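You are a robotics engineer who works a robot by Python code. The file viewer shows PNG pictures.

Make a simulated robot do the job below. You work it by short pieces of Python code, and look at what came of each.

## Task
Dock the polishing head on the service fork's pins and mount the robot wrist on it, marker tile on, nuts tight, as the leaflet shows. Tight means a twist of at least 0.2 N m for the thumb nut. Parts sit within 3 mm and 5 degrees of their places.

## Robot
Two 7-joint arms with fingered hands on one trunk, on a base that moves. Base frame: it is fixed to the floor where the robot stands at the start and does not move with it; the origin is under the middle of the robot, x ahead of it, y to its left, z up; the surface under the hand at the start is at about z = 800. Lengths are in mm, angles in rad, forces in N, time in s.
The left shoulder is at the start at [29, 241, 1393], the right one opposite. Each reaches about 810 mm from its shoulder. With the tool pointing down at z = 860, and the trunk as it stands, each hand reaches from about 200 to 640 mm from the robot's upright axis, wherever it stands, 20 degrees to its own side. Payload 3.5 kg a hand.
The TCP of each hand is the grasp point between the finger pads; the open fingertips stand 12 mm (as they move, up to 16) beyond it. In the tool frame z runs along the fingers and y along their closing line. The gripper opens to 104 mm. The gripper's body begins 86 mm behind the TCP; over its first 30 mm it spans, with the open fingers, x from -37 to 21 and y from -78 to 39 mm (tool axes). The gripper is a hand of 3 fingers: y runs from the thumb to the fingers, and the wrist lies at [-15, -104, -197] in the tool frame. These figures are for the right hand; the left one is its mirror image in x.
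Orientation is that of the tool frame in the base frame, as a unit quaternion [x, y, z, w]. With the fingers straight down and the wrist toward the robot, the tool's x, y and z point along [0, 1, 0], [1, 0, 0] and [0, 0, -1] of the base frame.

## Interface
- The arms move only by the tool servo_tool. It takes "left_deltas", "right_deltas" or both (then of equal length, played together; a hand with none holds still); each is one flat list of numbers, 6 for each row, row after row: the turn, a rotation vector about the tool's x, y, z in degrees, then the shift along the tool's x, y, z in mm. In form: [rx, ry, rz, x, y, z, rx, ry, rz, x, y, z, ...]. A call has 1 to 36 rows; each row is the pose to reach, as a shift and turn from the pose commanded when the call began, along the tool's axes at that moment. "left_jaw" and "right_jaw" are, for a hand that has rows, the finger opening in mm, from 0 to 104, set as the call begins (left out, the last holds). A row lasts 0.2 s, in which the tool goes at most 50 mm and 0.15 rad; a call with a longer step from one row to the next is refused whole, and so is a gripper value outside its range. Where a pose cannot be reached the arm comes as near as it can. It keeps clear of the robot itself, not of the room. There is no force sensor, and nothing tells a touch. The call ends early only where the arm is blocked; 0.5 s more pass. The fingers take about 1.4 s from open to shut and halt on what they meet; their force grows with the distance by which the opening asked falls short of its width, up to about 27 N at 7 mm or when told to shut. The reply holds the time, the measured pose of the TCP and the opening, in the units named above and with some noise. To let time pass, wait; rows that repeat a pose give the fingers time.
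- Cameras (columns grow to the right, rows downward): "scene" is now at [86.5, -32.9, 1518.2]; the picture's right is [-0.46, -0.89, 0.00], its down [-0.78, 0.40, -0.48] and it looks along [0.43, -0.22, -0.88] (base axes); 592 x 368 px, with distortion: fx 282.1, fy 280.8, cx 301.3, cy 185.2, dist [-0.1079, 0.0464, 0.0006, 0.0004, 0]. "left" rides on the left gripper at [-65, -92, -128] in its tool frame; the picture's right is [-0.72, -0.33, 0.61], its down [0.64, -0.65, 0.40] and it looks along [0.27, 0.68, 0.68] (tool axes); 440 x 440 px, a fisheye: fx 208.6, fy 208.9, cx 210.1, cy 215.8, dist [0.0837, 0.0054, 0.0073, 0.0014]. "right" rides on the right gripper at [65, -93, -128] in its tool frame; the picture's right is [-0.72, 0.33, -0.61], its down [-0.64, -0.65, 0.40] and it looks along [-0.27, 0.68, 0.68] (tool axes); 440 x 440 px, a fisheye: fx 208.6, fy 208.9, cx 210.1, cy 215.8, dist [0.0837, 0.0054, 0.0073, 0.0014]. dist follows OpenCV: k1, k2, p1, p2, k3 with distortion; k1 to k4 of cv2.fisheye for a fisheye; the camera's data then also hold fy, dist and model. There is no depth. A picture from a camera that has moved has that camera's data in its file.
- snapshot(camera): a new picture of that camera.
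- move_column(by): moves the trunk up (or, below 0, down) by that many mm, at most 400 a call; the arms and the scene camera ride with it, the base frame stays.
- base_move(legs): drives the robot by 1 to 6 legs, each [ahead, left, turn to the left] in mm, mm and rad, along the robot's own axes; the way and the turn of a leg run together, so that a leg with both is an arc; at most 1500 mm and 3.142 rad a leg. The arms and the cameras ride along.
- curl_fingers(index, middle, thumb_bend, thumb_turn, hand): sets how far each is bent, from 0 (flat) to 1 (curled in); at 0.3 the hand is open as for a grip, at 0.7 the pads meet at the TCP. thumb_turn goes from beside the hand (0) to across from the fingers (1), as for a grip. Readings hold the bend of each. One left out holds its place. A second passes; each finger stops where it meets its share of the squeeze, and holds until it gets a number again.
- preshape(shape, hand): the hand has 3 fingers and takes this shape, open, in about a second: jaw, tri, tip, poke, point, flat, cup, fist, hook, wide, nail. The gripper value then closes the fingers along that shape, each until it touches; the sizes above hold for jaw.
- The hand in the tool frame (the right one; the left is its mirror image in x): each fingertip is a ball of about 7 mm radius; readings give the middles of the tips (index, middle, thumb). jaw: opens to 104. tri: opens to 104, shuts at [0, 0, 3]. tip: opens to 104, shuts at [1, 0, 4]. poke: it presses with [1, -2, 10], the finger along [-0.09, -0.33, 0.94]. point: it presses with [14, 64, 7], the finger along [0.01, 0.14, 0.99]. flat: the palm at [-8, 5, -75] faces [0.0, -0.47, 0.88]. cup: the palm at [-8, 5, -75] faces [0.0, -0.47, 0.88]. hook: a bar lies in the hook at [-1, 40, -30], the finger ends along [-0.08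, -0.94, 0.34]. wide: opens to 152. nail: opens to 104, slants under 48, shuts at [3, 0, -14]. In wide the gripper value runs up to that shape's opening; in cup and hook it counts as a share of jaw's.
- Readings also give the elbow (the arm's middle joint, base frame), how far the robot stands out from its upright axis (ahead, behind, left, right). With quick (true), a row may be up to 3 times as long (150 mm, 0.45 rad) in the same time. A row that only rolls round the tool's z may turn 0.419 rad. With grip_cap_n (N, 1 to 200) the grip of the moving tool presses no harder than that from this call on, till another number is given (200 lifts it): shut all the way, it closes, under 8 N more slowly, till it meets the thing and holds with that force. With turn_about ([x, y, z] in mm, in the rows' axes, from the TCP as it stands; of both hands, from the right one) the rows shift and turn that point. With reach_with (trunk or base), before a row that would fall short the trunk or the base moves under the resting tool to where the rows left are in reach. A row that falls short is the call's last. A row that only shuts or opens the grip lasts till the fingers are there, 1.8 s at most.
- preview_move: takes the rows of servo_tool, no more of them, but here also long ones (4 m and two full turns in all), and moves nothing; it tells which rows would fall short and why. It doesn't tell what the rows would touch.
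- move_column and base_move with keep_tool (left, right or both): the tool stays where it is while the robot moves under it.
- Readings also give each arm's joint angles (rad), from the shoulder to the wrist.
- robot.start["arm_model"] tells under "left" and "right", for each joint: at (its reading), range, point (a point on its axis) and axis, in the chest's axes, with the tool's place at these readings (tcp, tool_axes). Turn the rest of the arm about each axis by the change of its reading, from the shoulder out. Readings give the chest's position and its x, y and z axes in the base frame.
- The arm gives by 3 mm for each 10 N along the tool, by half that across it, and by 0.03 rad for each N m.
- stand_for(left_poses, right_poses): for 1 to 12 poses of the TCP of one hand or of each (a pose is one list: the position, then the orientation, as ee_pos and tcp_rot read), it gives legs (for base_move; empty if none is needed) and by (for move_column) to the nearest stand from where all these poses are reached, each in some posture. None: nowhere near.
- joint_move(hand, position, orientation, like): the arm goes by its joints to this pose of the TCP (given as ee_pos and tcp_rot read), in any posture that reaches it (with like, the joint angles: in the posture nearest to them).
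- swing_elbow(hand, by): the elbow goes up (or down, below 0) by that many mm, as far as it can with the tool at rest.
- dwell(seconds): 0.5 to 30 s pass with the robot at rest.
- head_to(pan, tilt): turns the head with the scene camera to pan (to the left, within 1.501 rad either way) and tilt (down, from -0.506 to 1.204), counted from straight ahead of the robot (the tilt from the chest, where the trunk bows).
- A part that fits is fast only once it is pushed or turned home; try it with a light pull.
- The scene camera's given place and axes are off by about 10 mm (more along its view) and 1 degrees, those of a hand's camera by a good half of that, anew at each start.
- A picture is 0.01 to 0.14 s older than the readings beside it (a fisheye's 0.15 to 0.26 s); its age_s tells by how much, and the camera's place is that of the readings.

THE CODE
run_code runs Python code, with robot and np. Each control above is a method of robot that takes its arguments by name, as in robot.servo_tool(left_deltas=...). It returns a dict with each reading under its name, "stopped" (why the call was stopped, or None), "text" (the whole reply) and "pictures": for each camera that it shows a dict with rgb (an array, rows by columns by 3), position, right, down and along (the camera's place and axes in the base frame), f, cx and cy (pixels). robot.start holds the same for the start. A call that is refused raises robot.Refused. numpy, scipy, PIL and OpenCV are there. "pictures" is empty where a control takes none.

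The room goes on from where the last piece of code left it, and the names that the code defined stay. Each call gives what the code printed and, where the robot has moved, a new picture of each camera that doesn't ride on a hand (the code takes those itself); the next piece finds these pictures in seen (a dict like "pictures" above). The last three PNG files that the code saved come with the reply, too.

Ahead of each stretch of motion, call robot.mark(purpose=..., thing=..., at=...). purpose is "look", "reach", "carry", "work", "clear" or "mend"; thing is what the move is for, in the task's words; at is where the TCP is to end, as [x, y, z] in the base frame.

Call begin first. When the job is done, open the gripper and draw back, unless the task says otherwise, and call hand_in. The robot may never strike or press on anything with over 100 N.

Request:
begin()

```text
The code runs in /workdir/runs/start0.
time_s: 0.0
left_ee_pos: [406.1, 163.1, 1145.7]
left_tcp_rot: [0.707, 0.707, 0.0, -0.001]
left_gripper_width: 103.7
left_shape: jaw
left_bend: [0.3, 0.3, 0.3, 0.97]
left_fingertips: [[-7.0, 58.4, 3.8], [11.2, 59.0, 4.4], [-0.1, -58.8, 1.7]]
left_joint angles: [0.368, 0.101, -0.307, 2.327, 0.002, -2.005, 0.325]
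left_elbow: [158.1, 263.5, 1121.0]
right_ee_pos: [503.2, -273.0, 1147.3]
right_tcp_rot: [0.707, 0.707, -0.001, 0.0]
right_gripper_width: 103.6
right_shape: jaw
right_bend: [0.3, 0.3, 0.3, 0.97]
right_fingertips: [[5.7, 57.6, 2.3], [-10.9, 59.4, 3.9], [0.6, -59.3, 2.3]]
right_joint angles: [0.557, 0.438, -0.182, 1.941, 0.408, -1.721, 0.314]
right_elbow: [195.3, -363.5, 1168.6]
trunk travel left (down, up): [-488.0, 266.0]
robot x, y, heading: [-1.5, -1.3, 0.001]
stands out: [579.0, 240.0, 323.0, 431.0]
chest position: [9.7, -0.1, 1394.5]
chest axes: [[0.9997, 0.0, -0.0261], [0.0, 1.0, 0.0], [0.0261, 0.0, 0.9997]]
head pan, tilt: [-0.473, 1.07]
at 0 s; pictures: scene
```

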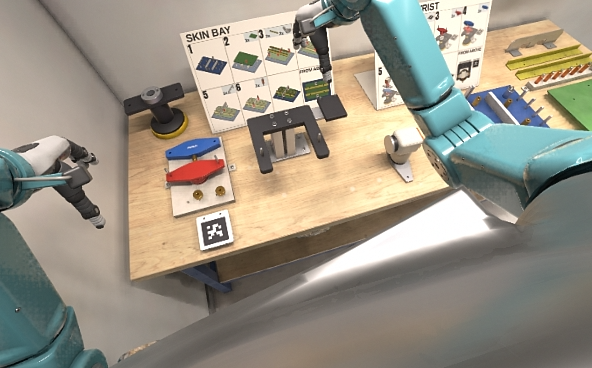

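```python
import numpy as np, cv2
from PIL import Image
print(robot.start.keys())
print(robot.start['arm_model'])
pics={}
for c in ['scene','left','right']:
    r=robot.snapshot(camera=c)
    p=r['pictures'][c]
    pics[c]=p
    print(c,{k:v for k,v in p.items() if k!='rgb'})
    im=Image.fromarray(p['rgb'])
    im.resize((im.width*3,im.height*3),Image.LANCZOS).save(f'{c}0.png')
print(r['text'])
```

```text
dict_keys(['stopped', 'text', 'time_s', 'left_ee_pos', 'left_tcp_rot', 'left_gripper_width', 'left_shape', 'left_bend', 'left_fingertips', 'left_joint angles', 'left_elbow', 'right_ee_pos', 'right_tcp_rot', 'right_gripper_width', 'right_shape', 'right_bend', 'right_fingertips', 'right_joint angles', 'right_elbow', 'trunk travel left (down, up)', 'robot x, y, heading', 'stands out', 'chest position', 'chest axes', 'head pan, tilt', 'pictures', 'arm_model'])
{'left': {'at': [0.36774, 0.1014, -0.30735, 2.326, 0.00157, -2.00591, 0.32393], 'range': [[-1.15192, 2.96706], [-0.40143, 2.56563], [-2.56563, 2.56563], [0.03491, 2.51327], [-2.86234, 2.86234], [-2.00713, 2.00713], [-3.00197, 3.00197]], 'point': [[20.0, 173.5, 0.0], [20.0, 240.5, 0.0], [52.4, 249.7, -84.0], [153.7, 262.4, -271.0], [215.5, 232.9, -207.1], [293.2, 178.3, -43.4], [327.5, 178.3, -86.4]], 'axis': [[0.0, -1.0, 0.0], [0.9331, 0.0, 0.3595], [-0.3577, -0.1013, 0.9283], [-0.2476, -0.9482, -0.1988], [-0.4105, 0.2886, -0.865], [-0.249, -0.948, -0.1981], [-0.6224, -0.0001, 0.7827]], 'slides': [False, False, False, False, False, False, False], 'tcp': [402.8, 163.2, -237.8], 'tool_axes': [[-0.0001, 1.0, 0.0], [0.9997, 0.0001, 0.026], [0.026, 0.0, -0.9997]]}, 'right': {'at': [0.55728, 0.43738, -0.18221, 1.94098, 0.40876, -1.72089, 0.31451], 'range': [[-1.15192, 2.96706], [-0.40143, 2.56563], [-2.56563, 2.56563], [0.03491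, 2.51327], [-2.86234, 2.86234], [-2.00713, 2.00713], [-3.00197, 3.00197]], 'point': [[20.0, -173.5, 0.0], [20.0, -240.5, 0.0], [63.4, -278.8, -69.6], [189.7, -363.6, -218.8], [268.8, -345.9, -172.1], [390.5, -287.9, -39.1], [424.7, -288.0, -82.2]], 'axis': [[0.0, -1.0, 0.0], [-0.8487, 0.0, -0.5289], [0.4791, -0.4236, -0.7688], [-0.0666, -0.8909, 0.4494], [0.6426, 0.3062, 0.7023], [0.2423, -0.9508, 0.1929], [0.6225, -0.0002, -0.7826]], 'slides': [False, False, False, False, False, False, False], 'tcp': [500.1, -272.9, -233.6], 'tool_axes': [[-0.0002, 1.0, -0.0004], [0.9997, 0.0002, 0.0262], [0.0262, -0.0004, -0.9997]]}}
scene {'position': array([  86.5,  -32.9, 1518.2]), 'right': array([-0.4552, -0.8904,  0.    ]), 'down': array([-0.7814,  0.3995, -0.4795]), 'along': array([ 0.4269, -0.2183, -0.8776]), 'f': 282.1, 'cx': 301.3, 'cy': 185.2, 'fy': 280.8, 'dist': array([-0.1079,  0.0464,  0.0006,  0.0004,  0.    ]), 'model': 'radial', 'age_s': 0.04}
left {'position': array([ 313.1,   97.9, 1275.6]), 'right': array([-0.3258, -0.7193, -0.6135]), 'down': array([-0.6529,  0.6405, -0.4042]), 'along': array([ 0.6837,  0.2688, -0.6784]), 'f': 208.6, 'cx': 210.1, 'cy': 215.8, 'fy': 208.9, 'dist': array([0.0837, 0.0054, 0.0073, 0.0014]), 'model': 'fisheye', 'age_s': 0.177}
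right {'position': array([ 410.6, -206.2, 1274.4]), 'right': array([ 0.3262, -0.7203,  0.6122]), 'down': array([-0.6534, -0.6398, -0.4046]), 'along': array([ 0.6831, -0.2681, -0.6793]), 'f': 208.6, 'cx': 210.1, 'cy': 215.8, 'fy': 208.9, 'dist': array([0.0837, 0.0054, 0.0073, 0.0014]), 'model': 'fisheye', 'age_s': 0.223}
taken
at 0 s; pictures: scene0.png, left0.png, right0.png
```

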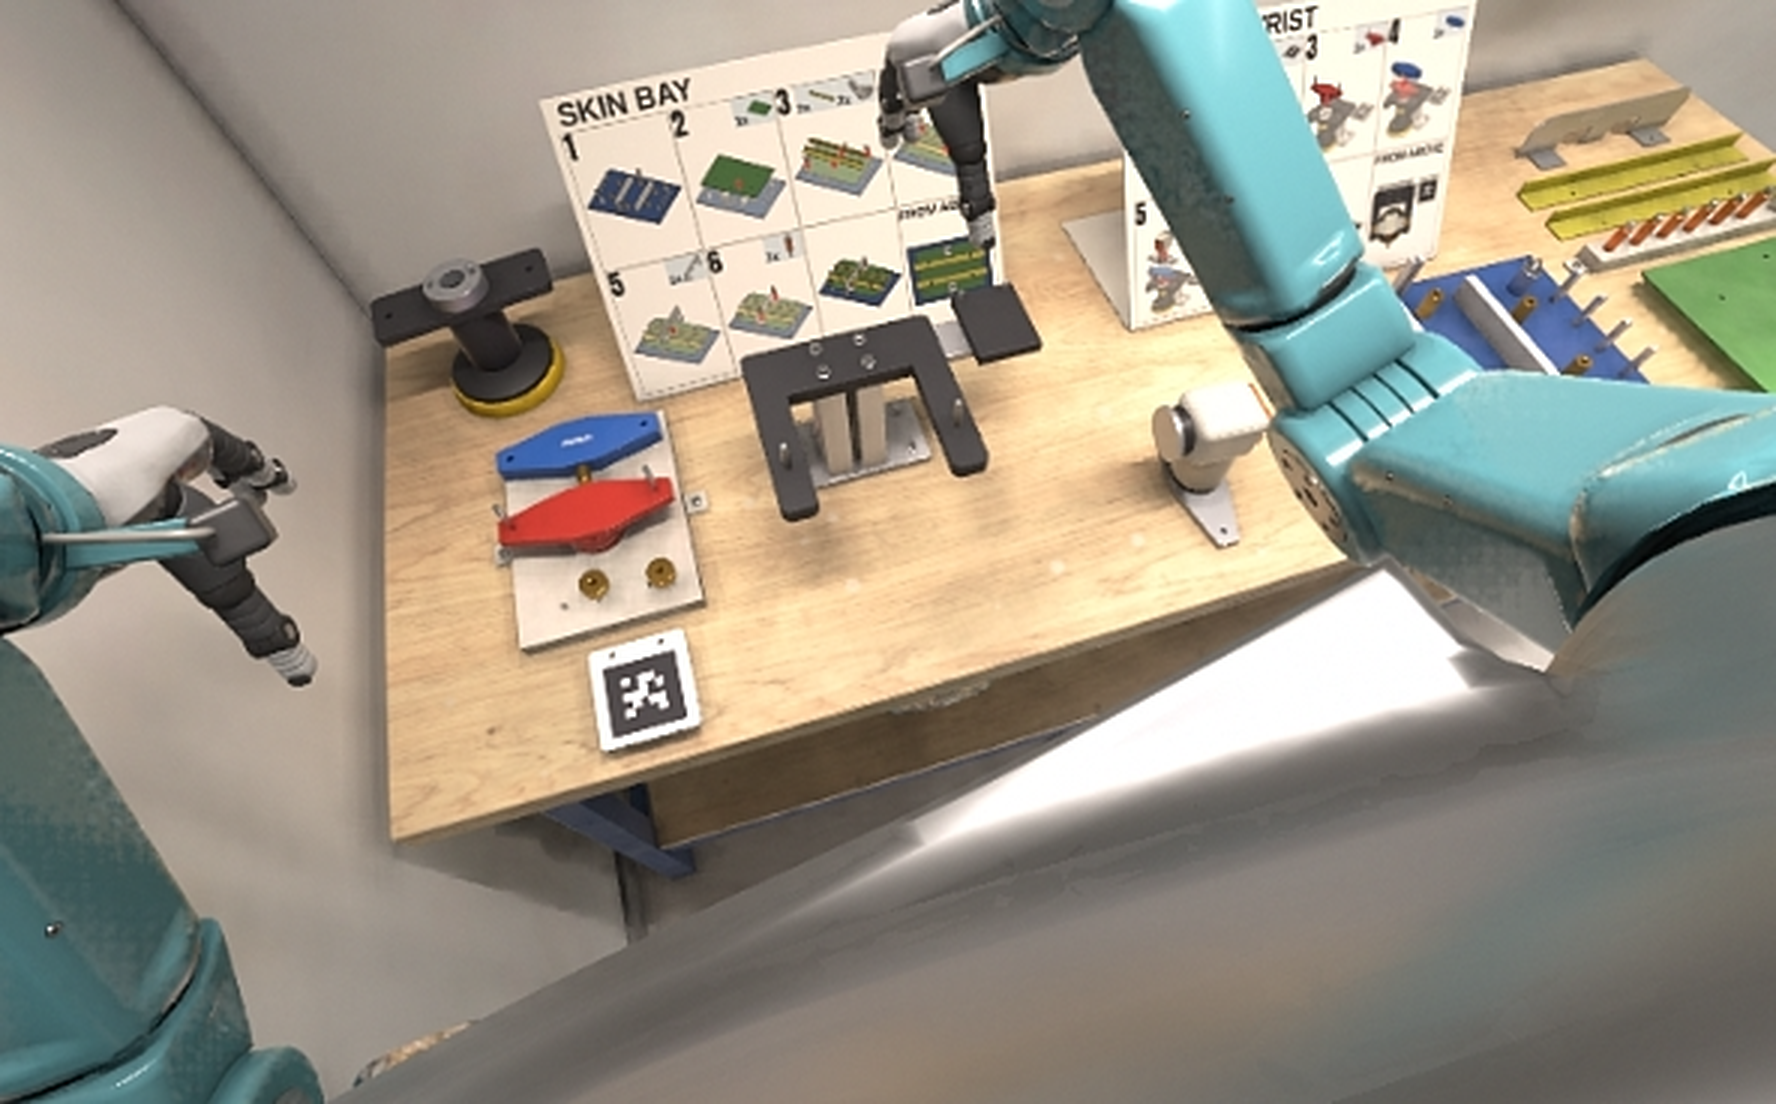

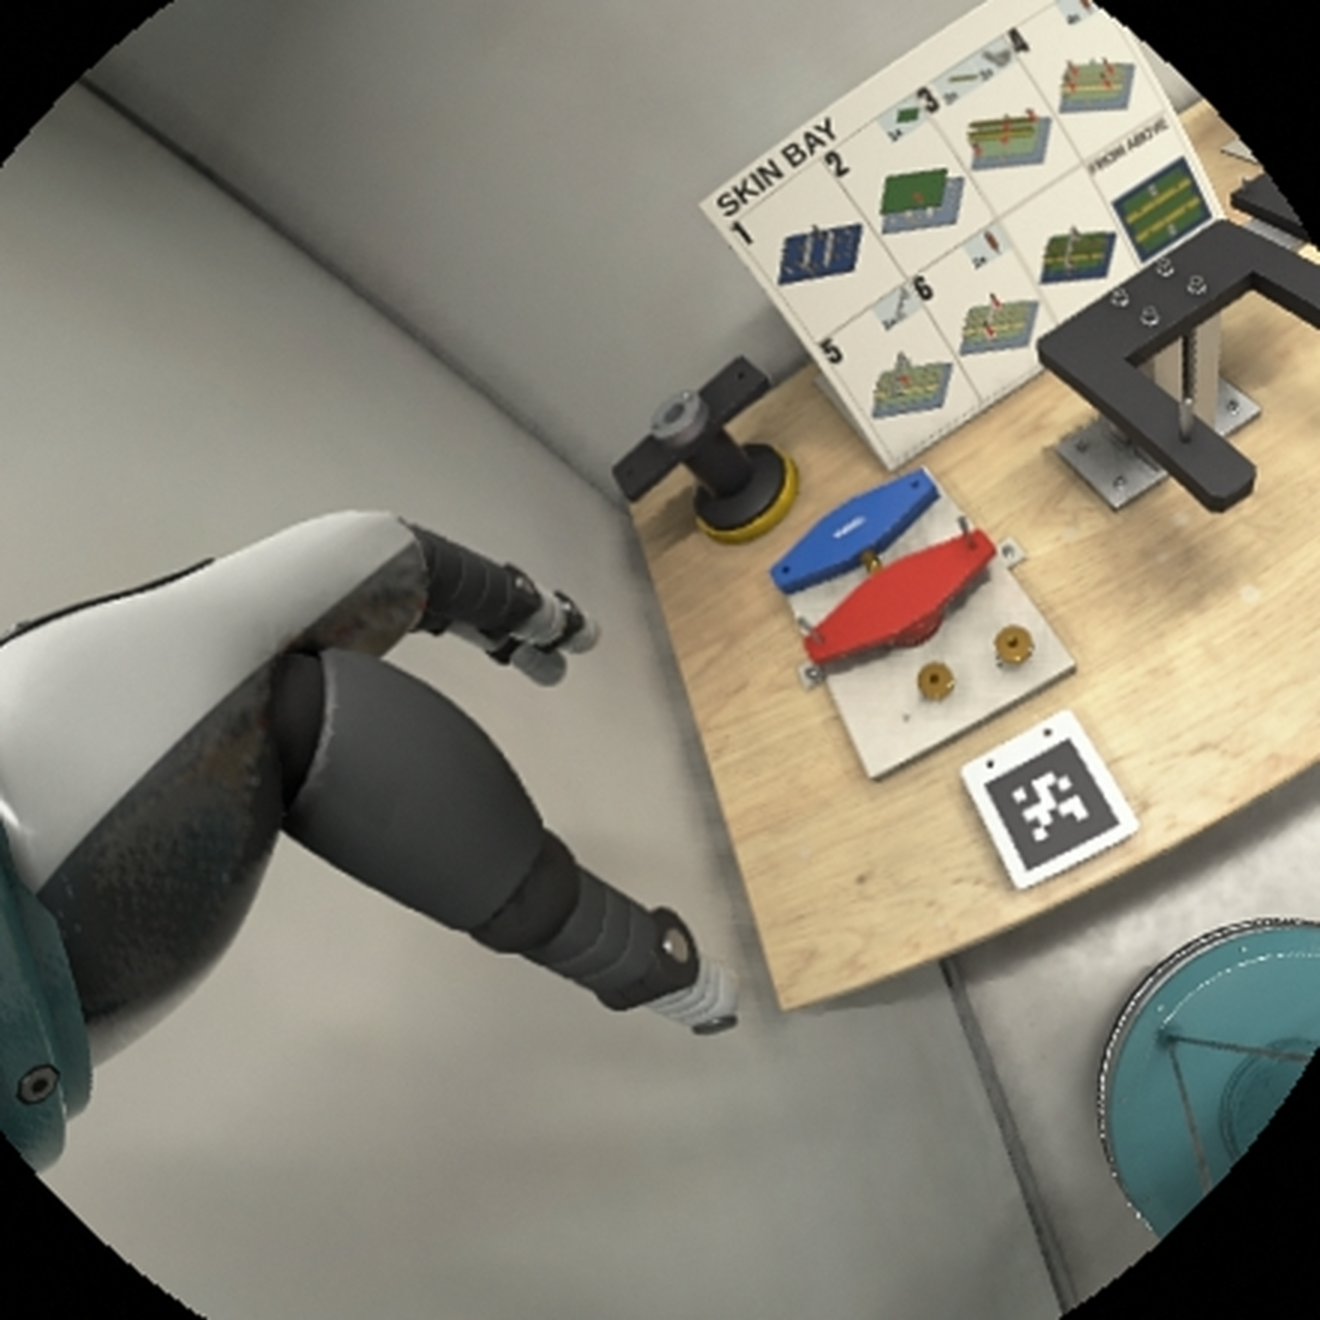

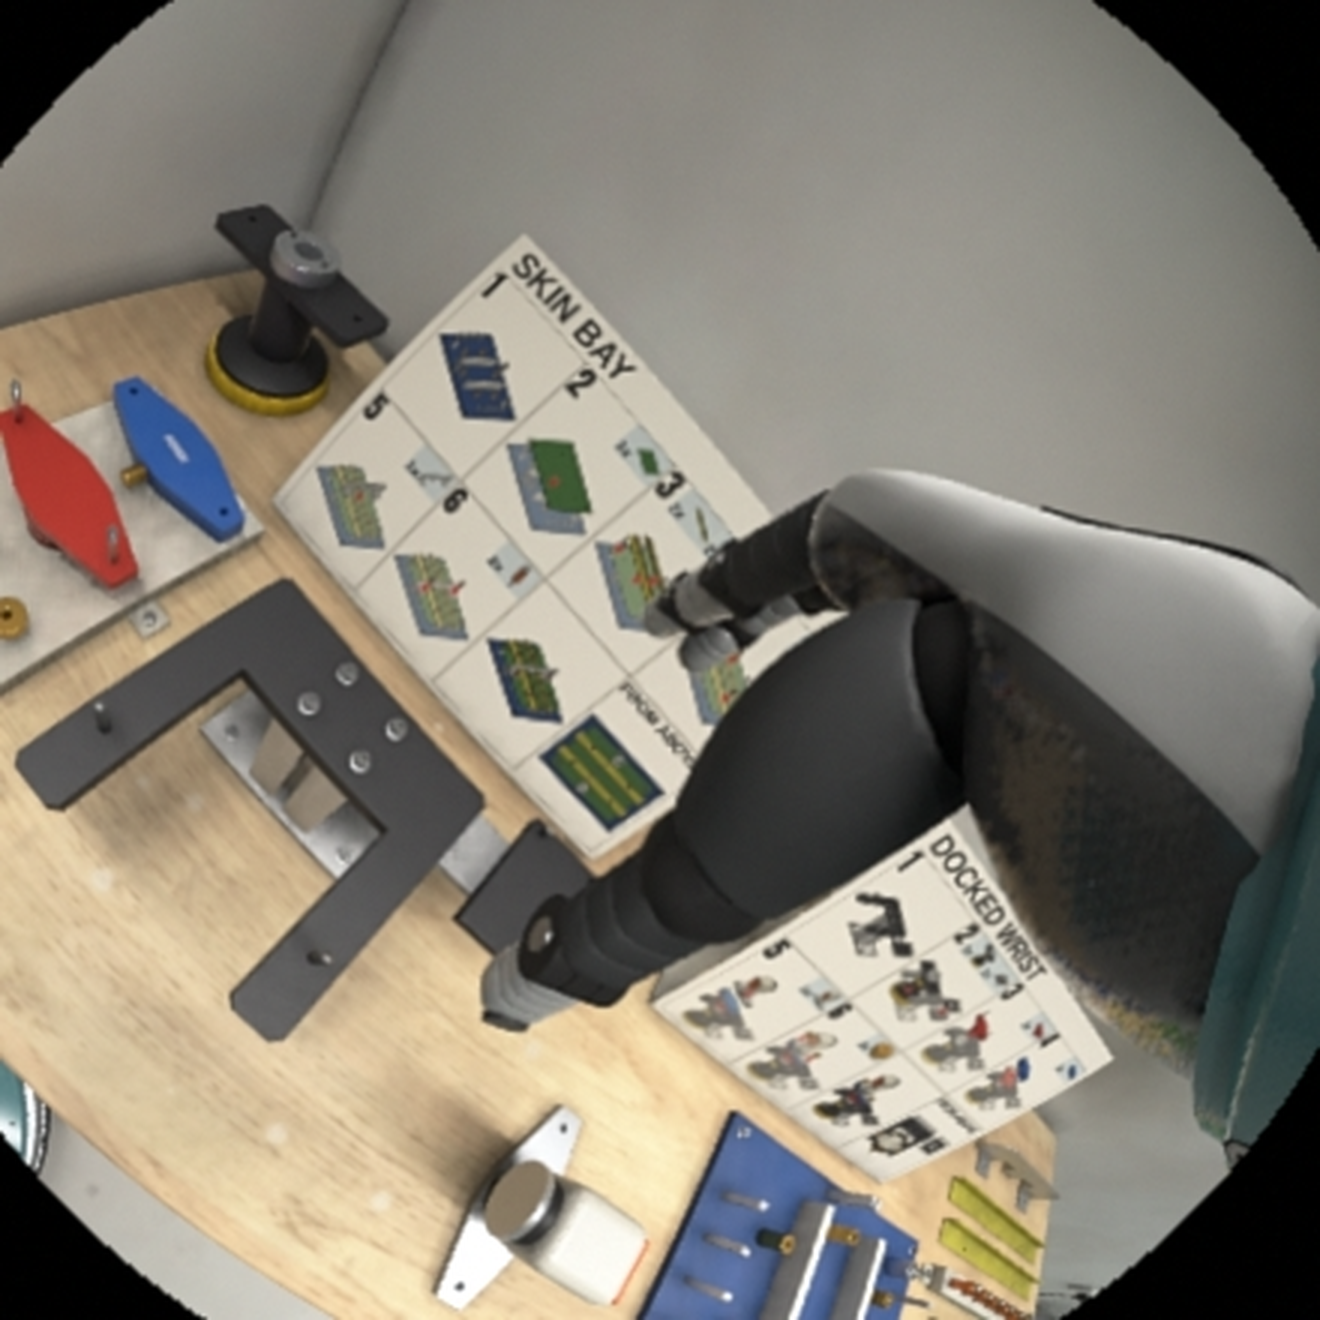

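```python
from scipy.spatial.transform import Rotation as Rot
from scipy.optimize import least_squares
np.set_printoptions(precision=2,suppress=True,linewidth=160)
def camR(p):
    M=np.array([p['right'],p['down'],p['along']],float).T
    U,S,Vt=np.linalg.svd(M); return U@Vt
def Kmat(p): return np.array([[p['f'],0,p['cx']],[0,p['fy'],p['cy']],[0,0,1.]])
def proj(p,X):
    X=np.asarray(X,float); sh=X.shape[:-1]; X=X.reshape(-1,3)
    c=(X-p['position'])@camR(p)
    d=p['dist']
    if p['model']=='fisheye':
        r=np.hypot(c[:,0],c[:,1]); th=np.arctan2(r,c[:,2])
        td=th*(1+d[0]*th**2+d[1]*th**4+d[2]*th**6+d[3]*th**8)
        s=td/np.maximum(r,1e-9); x=c[:,0]*s; y=c[:,1]*s
    else:
        a=c[:,0]/c[:,2]; b=c[:,1]/c[:,2]; r2=a*a+b*b
        k=1+d[0]*r2+d[1]*r2**2+d[4]*r2**3
        x=a*k+2*d[2]*a*b+d[3]*(r2+2*a*a); y=b*k+d[2]*(r2+2*b*b)+2*d[3]*a*b
    return np.stack([p['f']*x+p['cx'],p['fy']*y+p['cy']],-1).reshape(sh+(2,))
def ray(p,uv):
    u,v=uv; x=(u-p['cx'])/p['f']; y=(v-p['cy'])/p['fy']; d=p['dist']
    if p['model']=='fisheye':
        td=np.hypot(x,y); th=td
        for _ in range(30):
            f=th*(1+d[0]*th**2+d[1]*th**4+d[2]*th**6+d[3]*th**8)-td
            th-=f/(1+3*d[0]*th**2+5*d[1]*th**4+7*d[2]*th**6+9*d[3]*th**8)
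        c=np.array([np.sin(th)*x/max(td,1e-9),np.sin(th)*y/max(td,1e-9),np.cos(th)])
    else:
        q=cv2.undistortPointsIter(np.array([[[u,v]]],float),Kmat(p),np.array(d,float),None,None,(3,100,1e-10))[0,0]
        c=np.array([q[0],q[1],1.]); c/=np.linalg.norm(c)
    return camR(p)@c
def onz(p,uv,z):
    d=ray(p,uv); return p['position']+d*(z-p['position'][2])/d[2]
def tri(obs):
    A=np.zeros((3,3)); b=np.zeros(3)
    for p,uv in obs:
        d=ray(p,uv); M=np.eye(3)-np.outer(d,d); A+=M; b+=M@p['position']
    X=np.linalg.solve(A,b)
    return X,[np.round(proj(p,X)-np.array(uv),1).tolist() for p,uv in obs]
def crop(p,u0,v0,u1,v1,s,name,grid=True,marks=None,gamma=1.0):
    img=p['rgb'] if isinstance(p,dict) else p
    if gamma!=1.0: img=(255*(img/255.)**gamma).astype(np.uint8)
    W=int((u1-u0)*s);H=int((v1-v0)*s)
    uu,vv=np.meshgrid(u0+np.arange(W)/s,v0+np.arange(H)/s)
    out=cv2.remap(np.ascontiguousarray(img),uu.astype(np.float32),vv.astype(np.float32),cv2.INTER_CUBIC)
    if grid:
        st=10 if (u1-u0)<=160 else 20
        for u in range(int(np.ceil(u0/st))*st,int(u1),st):
            x=int((u-u0)*s); cv2.line(out,(x,0),(x,8),(255,0,255),1); cv2.putText(out,str(u),(x-12,22),0,0.4,(255,0,255),1)
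        for v in range(int(np.ceil(v0/st))*st,int(v1),st):
            y=int((v-v0)*s); cv2.line(out,(0,y),(8,y),(255,0,255),1); cv2.putText(out,str(v),(10,y+4),0,0.4,(255,0,255),1)
    if marks is not None:
        for m in marks:
            cv2.drawMarker(out,(int(round((m[0]-u0)*s)),int(round((m[1]-v0)*s))),(0,255,0),cv2.MARKER_CROSS,9,1)
    if name: Image.fromarray(out).save(name)
    return out
def plane_view(p,O,ex,ey,w,h,s):
    a,b=np.meshgrid(np.arange(int(w*s))/s,np.arange(int(h*s))/s)
    X=np.array(O)+a[...,None]*np.array(ex)+b[...,None]*np.array(ey)
    uv=proj(p,X).astype(np.float32)
    return cv2.remap(np.ascontiguousarray(p['rgb']),uv[...,0],uv[...,1],cv2.INTER_CUBIC)
S0,L0,R0=pics['scene'],pics['left'],pics['right']
# leaflet
crop(R0,205,260,385,400,8,'a.png')
crop(S0,365,0,505,115,10,'b.png')
crop(S0,115,75,355,260,6,'c.png')
```

```text
at 0 s; pictures: a.png, b.png, c.png
```

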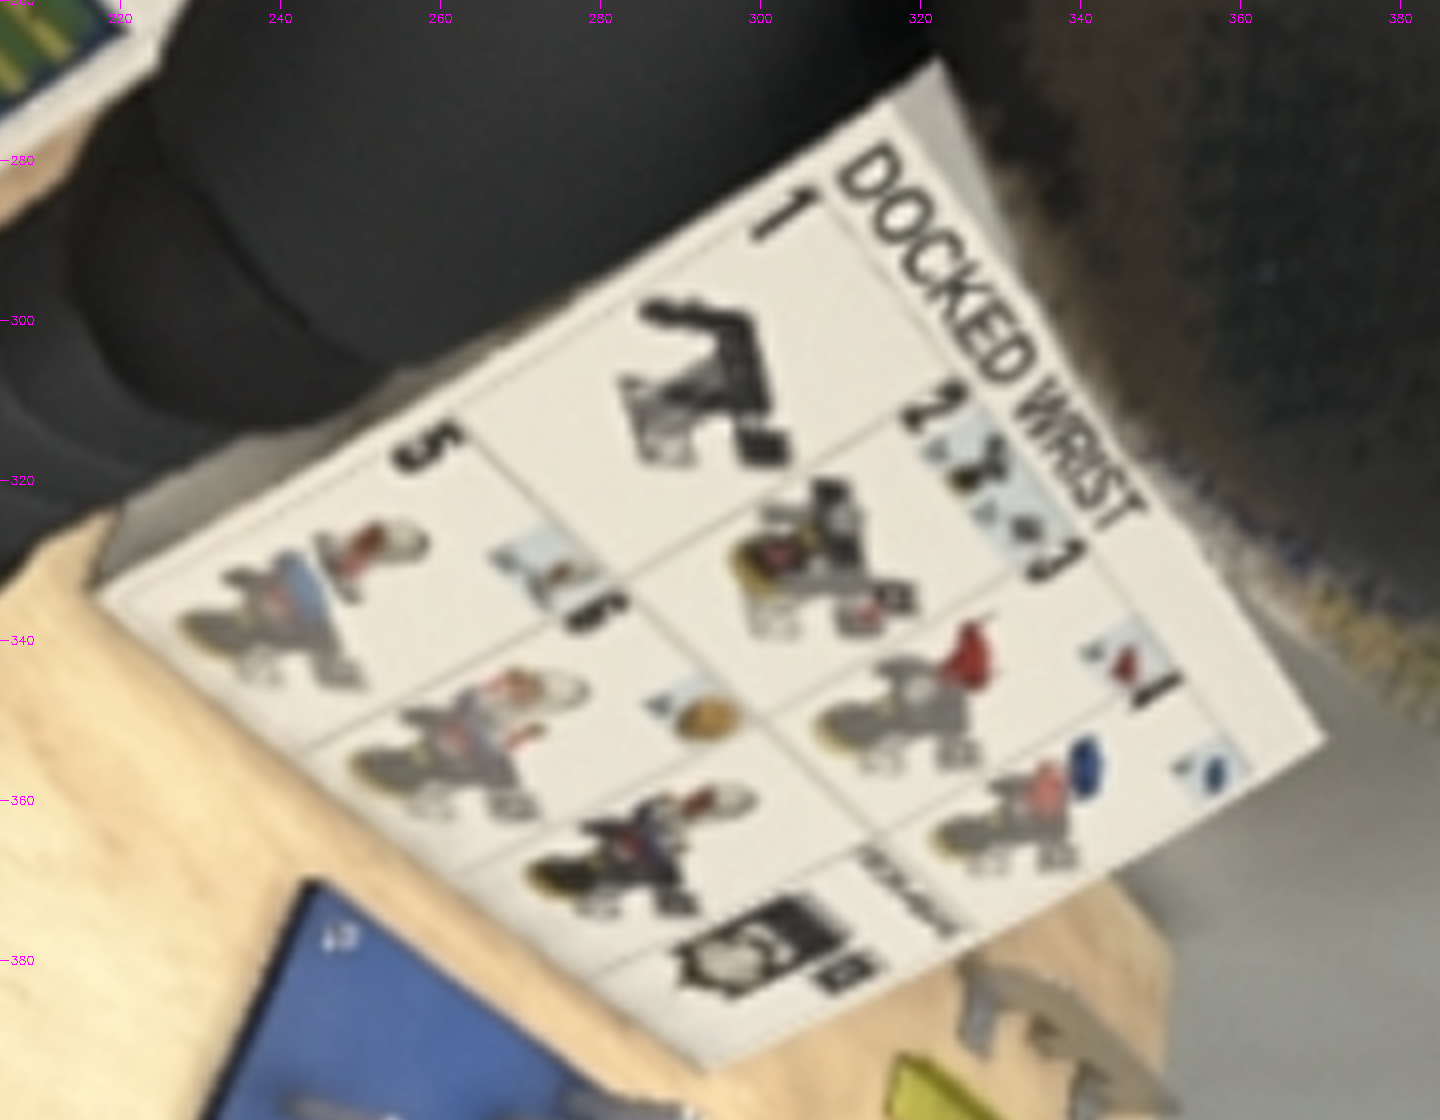

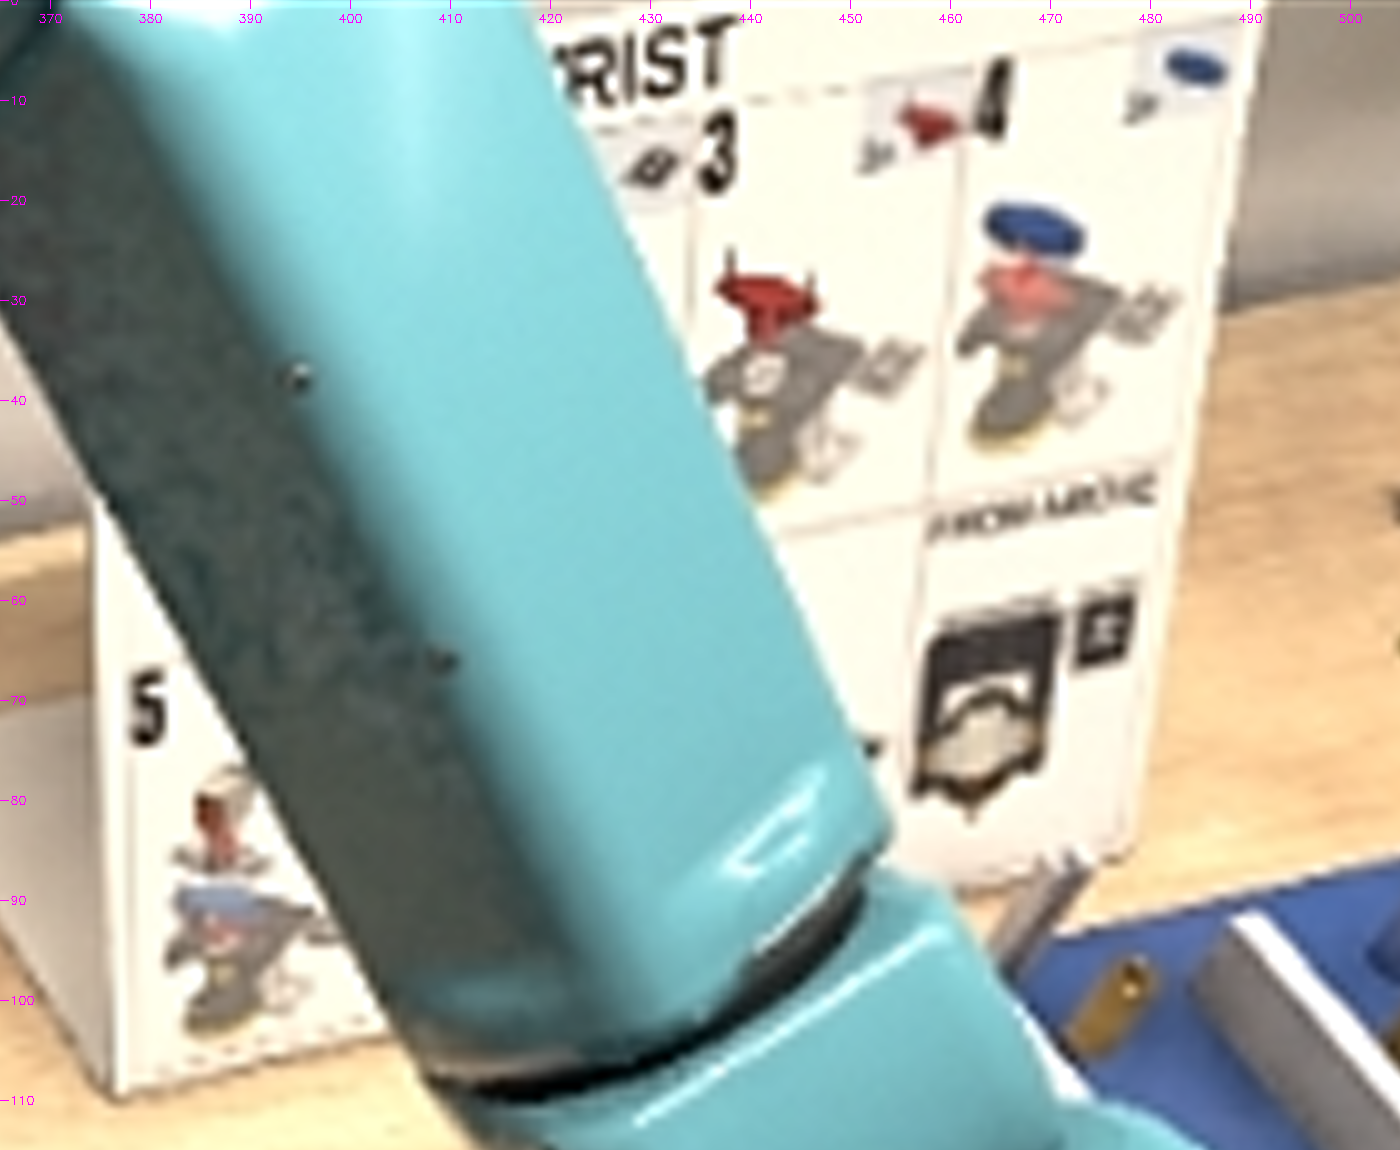

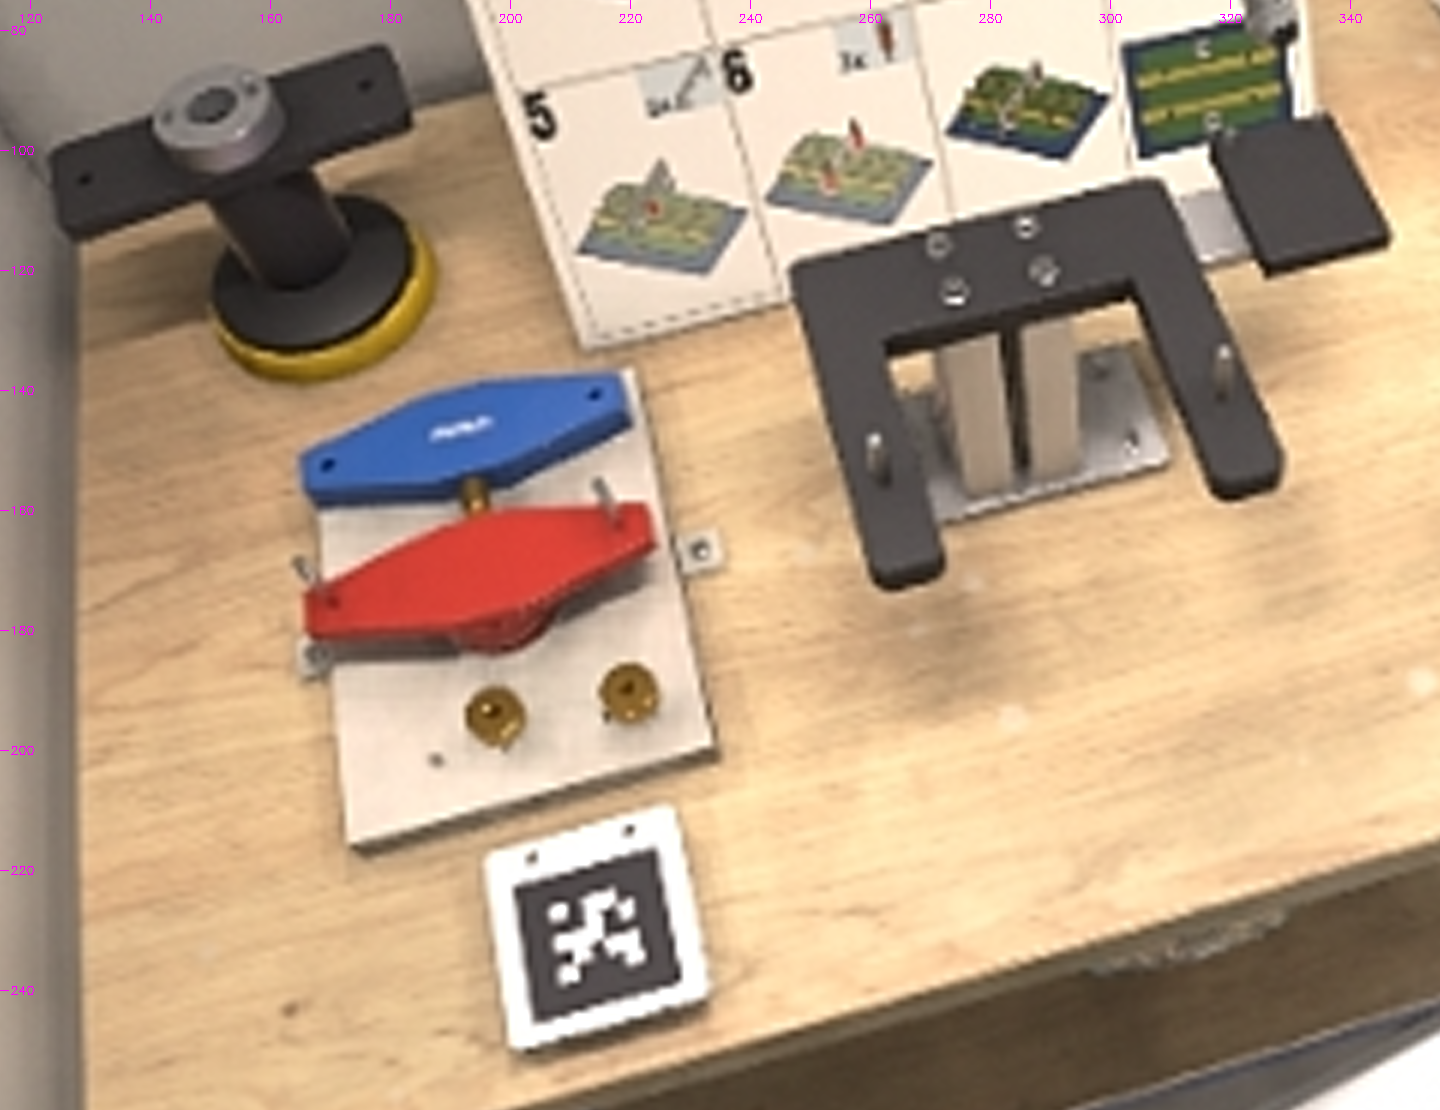

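```python
crop(L0,195,105,395,305,7,'a.png')
crop(R0,0,55,200,355,5,'b.png')
crop(L0,330,50,440,180,10,'c.png')
```

```text
at 0 s; pictures: a.png, b.png, c.png
```

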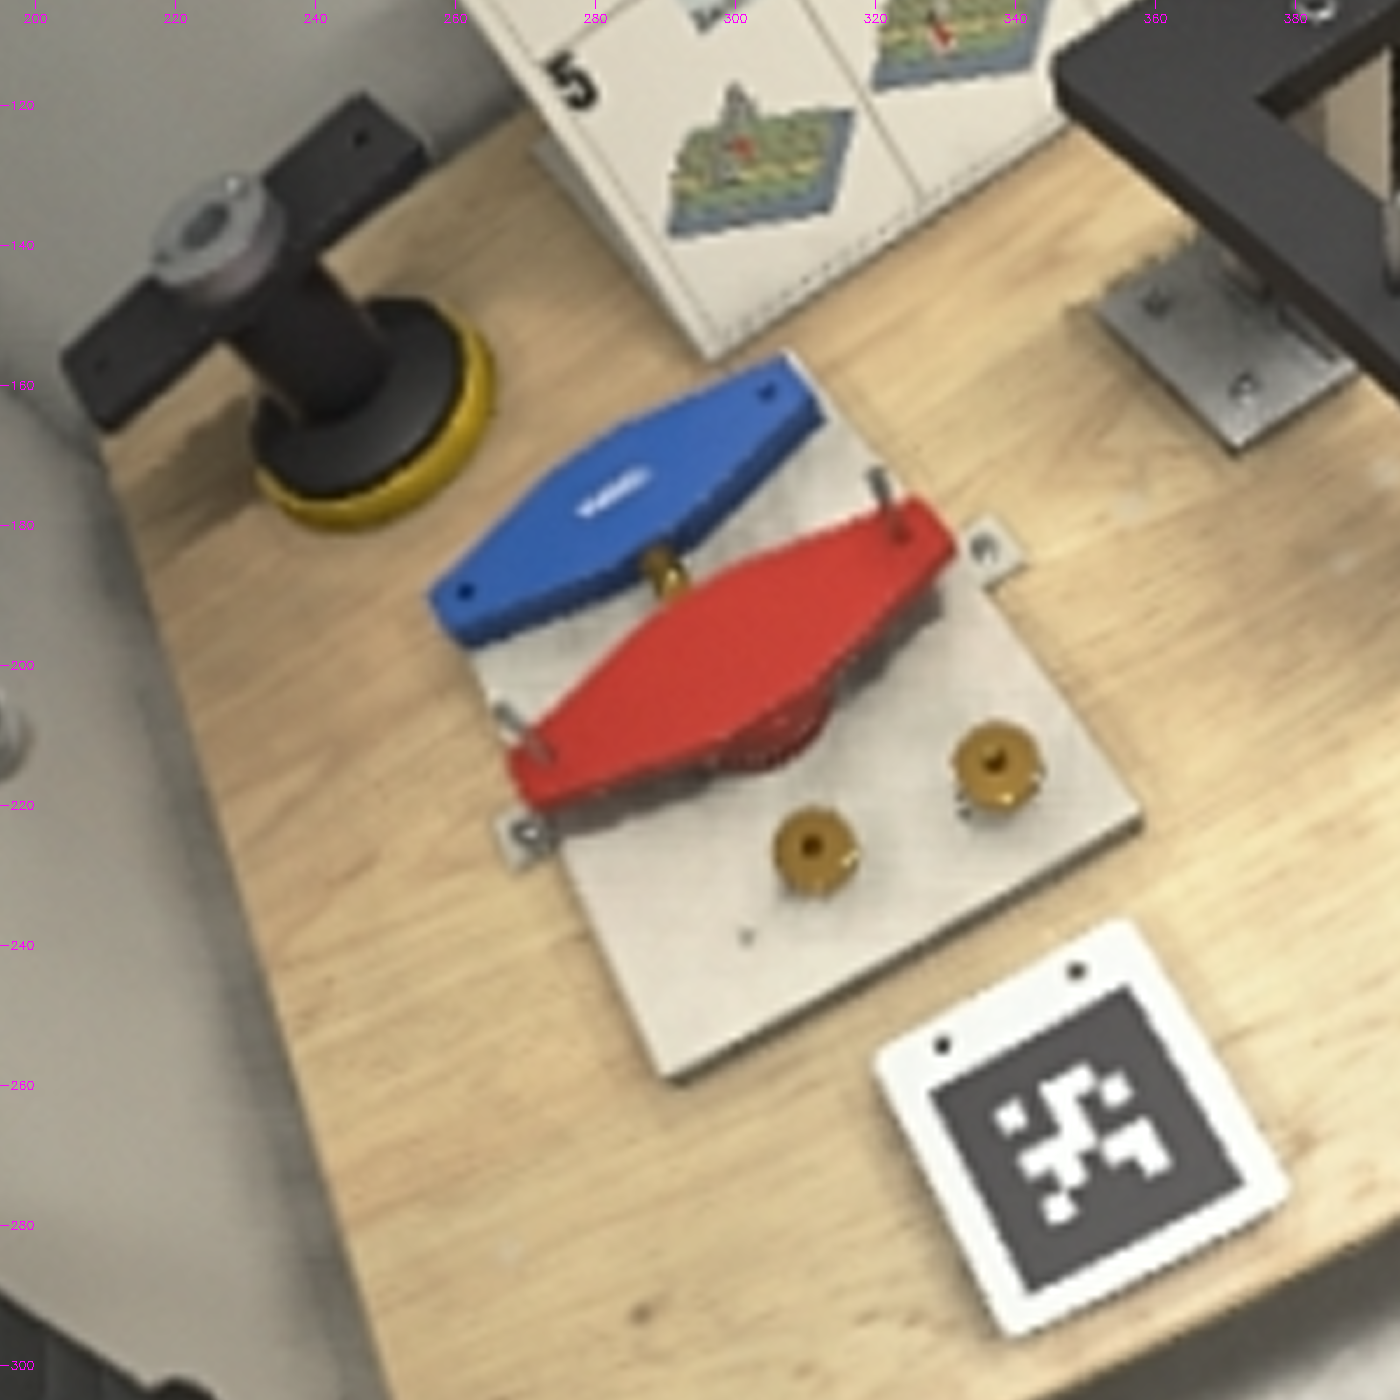

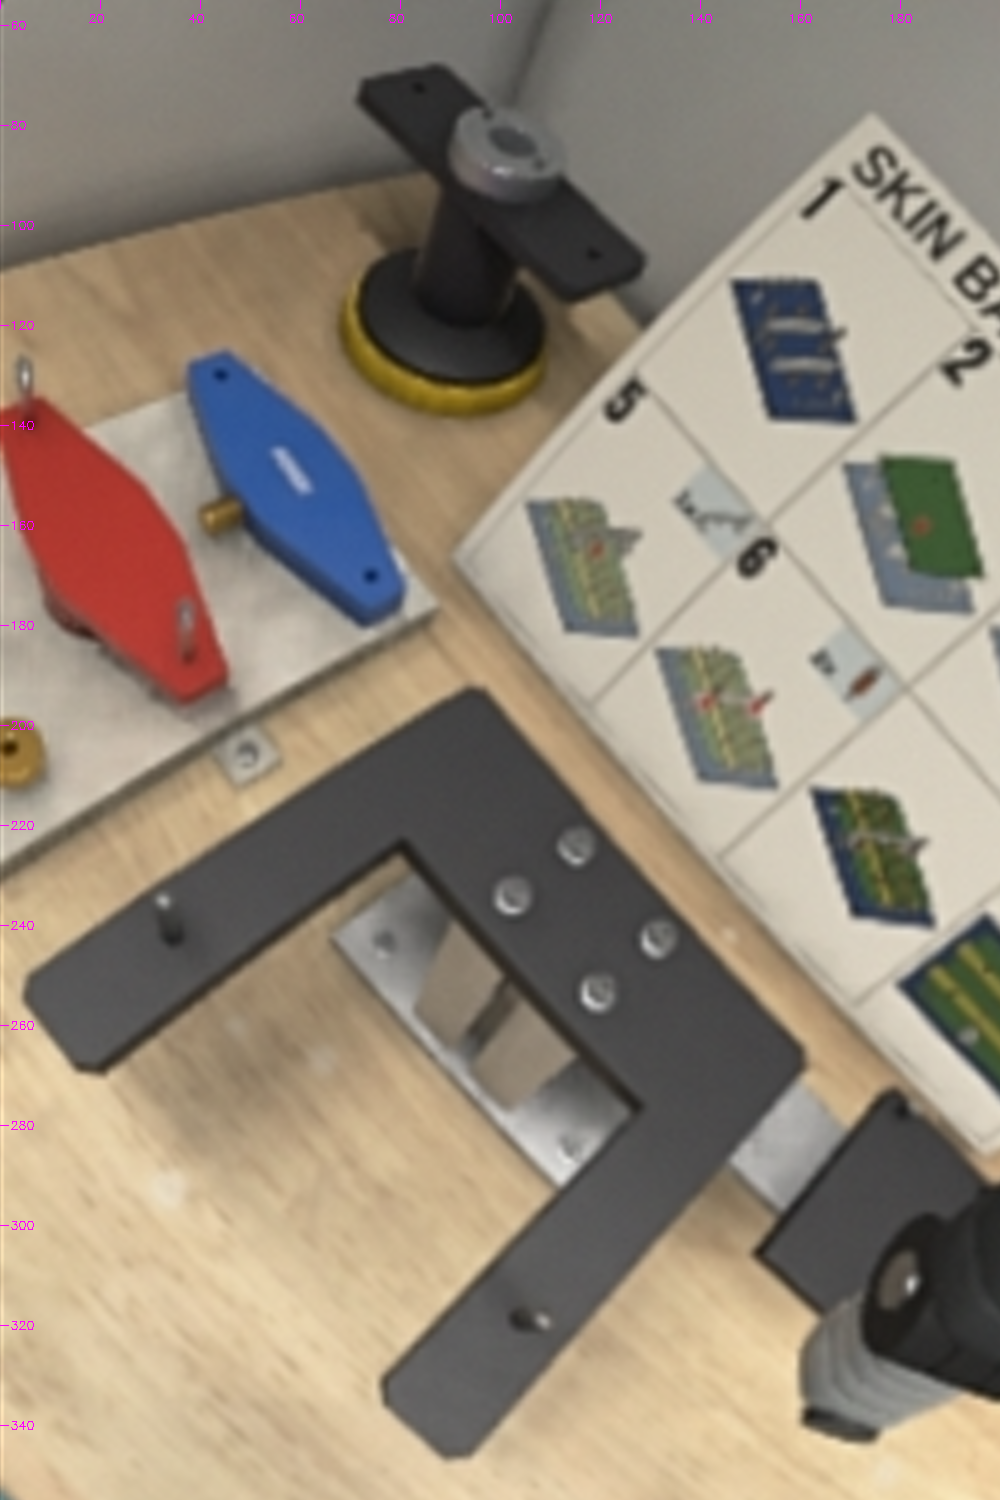

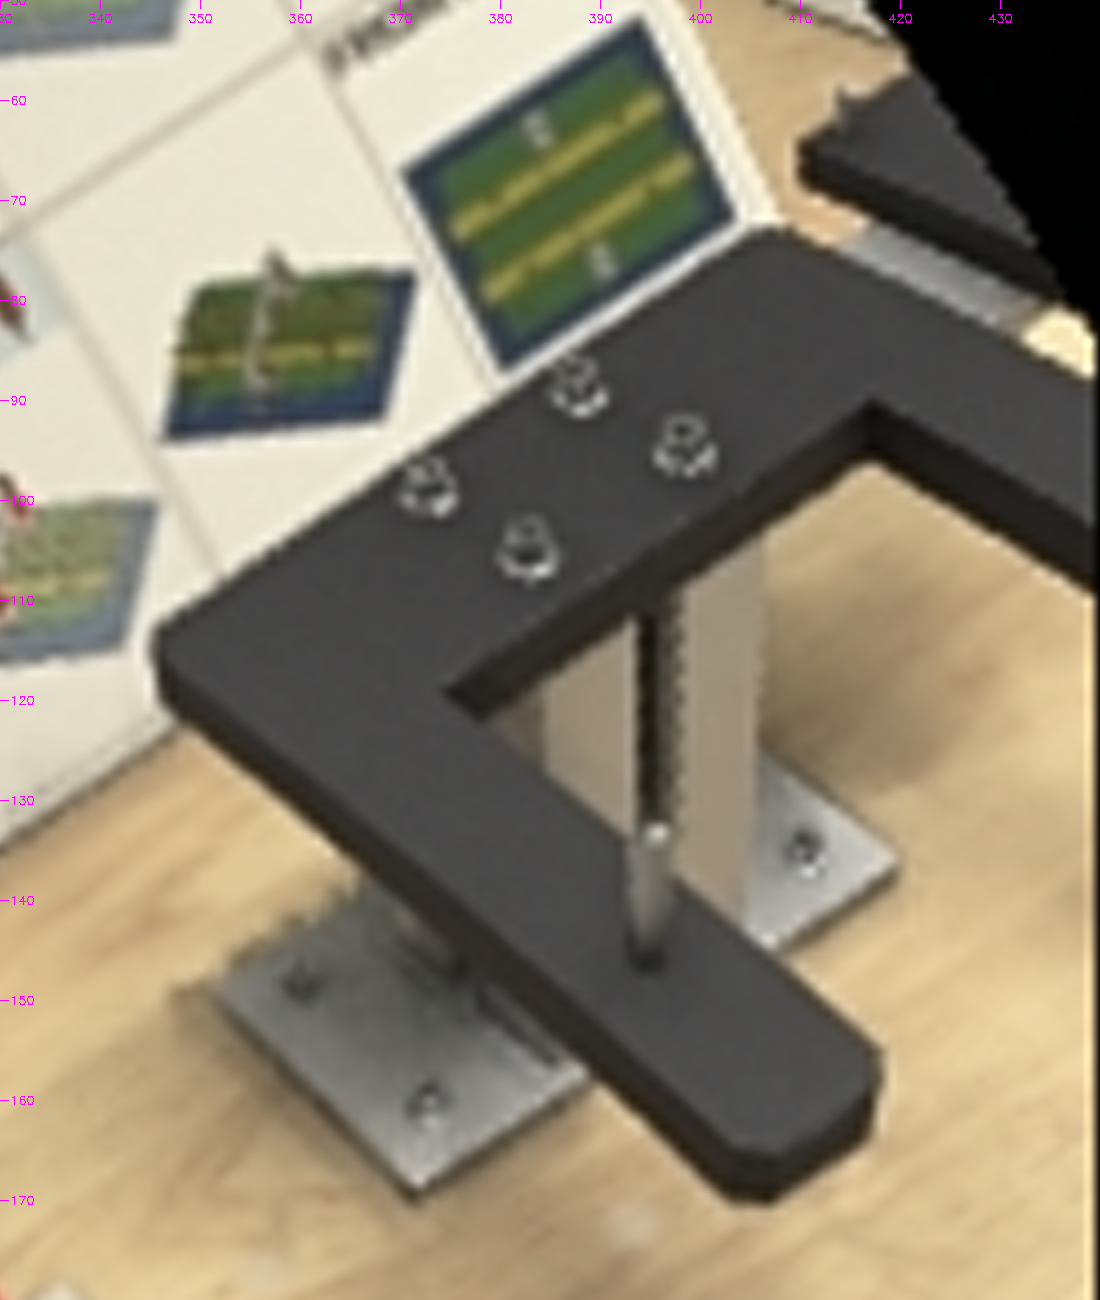

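```python
def cv_(u0,v0,s): return lambda x,y:(u0+x/s,v0+y/s)
s=cv_(115,75,6); l=cv_(195,105,7); l2=cv_(330,50,10); r_=cv_(0,55,5)
OBS={}
def add(name,pic,uv): OBS.setdefault(name,[]).append((pic,uv))
PIC={'S0':S0,'L0':L0,'R0':R0}
tab={
'polL':(s(85,179),l(100,367),r_(419,88)),
'polR':(s(365,85),l(361,137),r_(594,254)),
'polC':(s(211,103),l(204,226),r_(508,142)),
'bluL':(s(327,464),l(465,592),r_(221,375)),
'bluR':(s(595,394),l(767,392),r_(371,576)),
'redLt':(s(298,562),l(501,711),r_(24,360)),
'redLb':(s(333,601),l(547,754),r_(30,413)),
'redRt':(s(598,482),l(877,472),r_(186,602)),
'redRb':(s(617,521),l(900,535),r_(189,657)),
'nut1':(s(492,710),l(811,846),None),
'nut2':(s(628,686),l(994,761),r_(9,748)),
'tileL':(s(531,858),l(942,1045),None),
'tileR':(s(629,831),l(1076,970),None),
'tag1':(s(513,887),l(930,1094),None),
'tag2':(s(657,848),l(1128,986),None),
'tag3':(s(683,980),l(1245,1183),None),
'tag4':(s(532,1023),l(1029,1295),None),
'sc1':(s(937,244),l2(428,487),r_(575,846)),
'sc2':(s(1025,227),l2(577,387),r_(657,939)),
'sc3':(s(954,292),l2(528,548),r_(512,896)),
'sc4':(s(1043,270),l2(685,447),r_(597,992)),
'pinLt':(s(875,440),l2(657,832),r_(163,901)),
'pinLb':(s(882,478),l2(648,958),r_(173,936)),
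'pinRt':(s(1224,353),None,r_(541,1323)),
'pinRb':(s(1222,393),None,r_(522,1318)),
'inL':(s(884,341),l2(444,690),r_(402,838)),
'inR':(s(1137,279),l2(872,400),r_(645,1107)),
'trayscrewR':(s(699,549),l(986,548),r_(246,752)),
'trayc1':(s(350,845),l(665,1073),None),
'trayc2':(s(715,745),l(1141,810),None),
'knot':(s(291,1008),l(641,1312),None),
}
for k,v in tab.items():
    for n,uv in zip(['S0','L0','R0'],v):
        if uv is not None: add(k,n,uv)
for k,o in OBS.items():
    X,e=tri([(PIC[n],uv) for n,uv in o]); print(k,X,e)
```

```text
polL [838.75 150.52 935.94] [[-0.2, 0.6], [0.6, -0.0], [0.6, -0.7]]
polR [827.78   8.15 938.93] [[0.3, 1.1], [0.2, -0.1], [0.9, -0.9]]
polC [829.91  78.81 956.47] [[0.0, 1.4], [0.6, -0.1], [1.3, -1.3]]
bluL [686.08  99.31 850.15] [[-0.4, 0.8], [0.7, -0.4], [0.6, -0.7]]
bluR [661.09 -33.1  852.21] [[-0.6, 1.2], [0.8, -0.7], [0.9, -0.9]]
redLt [593.74 114.36 901.7 ] [[-0.6, 0.8], [0.9, -0.6], [0.5, -0.5]]
redLb [591.82 112.78 870.95] [[-1.1, 0.5], [0.7, -0.8], [0.2, 0.3]]
redRt [568.12 -18.75 904.94] [[-0.6, 1.2], [0.6, -1.1], [0.8, -0.4]]
redRb [568.9  -19.2  869.37] [[-0.3, 1.7], [0.8, -1.2], [0.9, -1.3]]
nut1 [527.28  66.75 830.78] [[-0.2, 0.9], [-0.1, -1.1]]
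nut2 [499.42   7.2  847.96] [[-1.1, 1.3], [1.3, -1.2], [0.9, -0.7]]
tileL [451.1   74.48 825.28] [[-0.4, 1.0], [0.2, -1.3]]
tileR [443.17  30.31 825.7 ] [[-0.4, 1.0], [0.1, -1.4]]
tag1 [441.41  86.15 825.53] [[-0.5, 1.0], [0.3, -1.4]]
tag2 [429.81  21.97 825.29] [[-0.4, 1.1], [0.1, -1.5]]
tag3 [365.94  33.25 828.19] [[-0.6, 1.2], [0.4, -1.8]]
tag4 [376.96  97.76 829.18] [[-0.7, 1.0], [0.6, -1.5]]
sc1 [ 569.87 -190.83  965.67] [[-0.5, 2.0], [0.8, -1.4], [1.8, -1.5]]
sc2 [ 562.65 -229.56  965.13] [[-0.5, 1.7], [0.9, -1.1], [1.7, -1.4]]
sc3 [ 542.82 -186.27  965.34] [[-0.7, 1.8], [1.0, -1.3], [1.7, -1.3]]
sc4 [ 535.28 -224.65  965.93] [[-0.6, 2.1], [0.7, -1.6], [1.8, -1.2]]
pinLt [ 468.67 -121.85  991.  ] [[-0.8, 1.6], [0.9, -1.7], [1.5, -0.8]]
pinLb [ 469.57 -121.67  962.32] [[-0.7, 2.1], [0.9, -2.2], [1.5, -1.2]]
pinRt [ 438.45 -256.98 1006.07] [[-0.7, 0.1], [0.8, 1.1]]
pinRb [ 439.44 -257.53  979.44] [[-0.9, 0.1], [0.9, 1.4]]
inL [ 534.78 -149.83  962.59] [[-0.8, 1.6], [0.9, -1.4], [1.6, -0.8]]
inR [ 516.15 -258.22  961.93] [[-1.2, 2.1], [1.0, -1.6], [2.3, -0.6]]
trayscrewR [571.79 -48.64 821.79] [[-0.7, 1.2], [0.7, -1.0], [0.8, -0.5]]
trayc1 [504.21 150.24 810.69] [[-0.3, 0.5], [0.2, -0.7]]
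trayc2 [471.85 -19.57 814.14] [[-0.2, 1.0], [-0.1, -1.3]]
knot [446.87 201.01 796.77] [[-0.8, 0.7], [0.7, -1.0]]
at 0 s; pictures: none, as the robot has not moved
```

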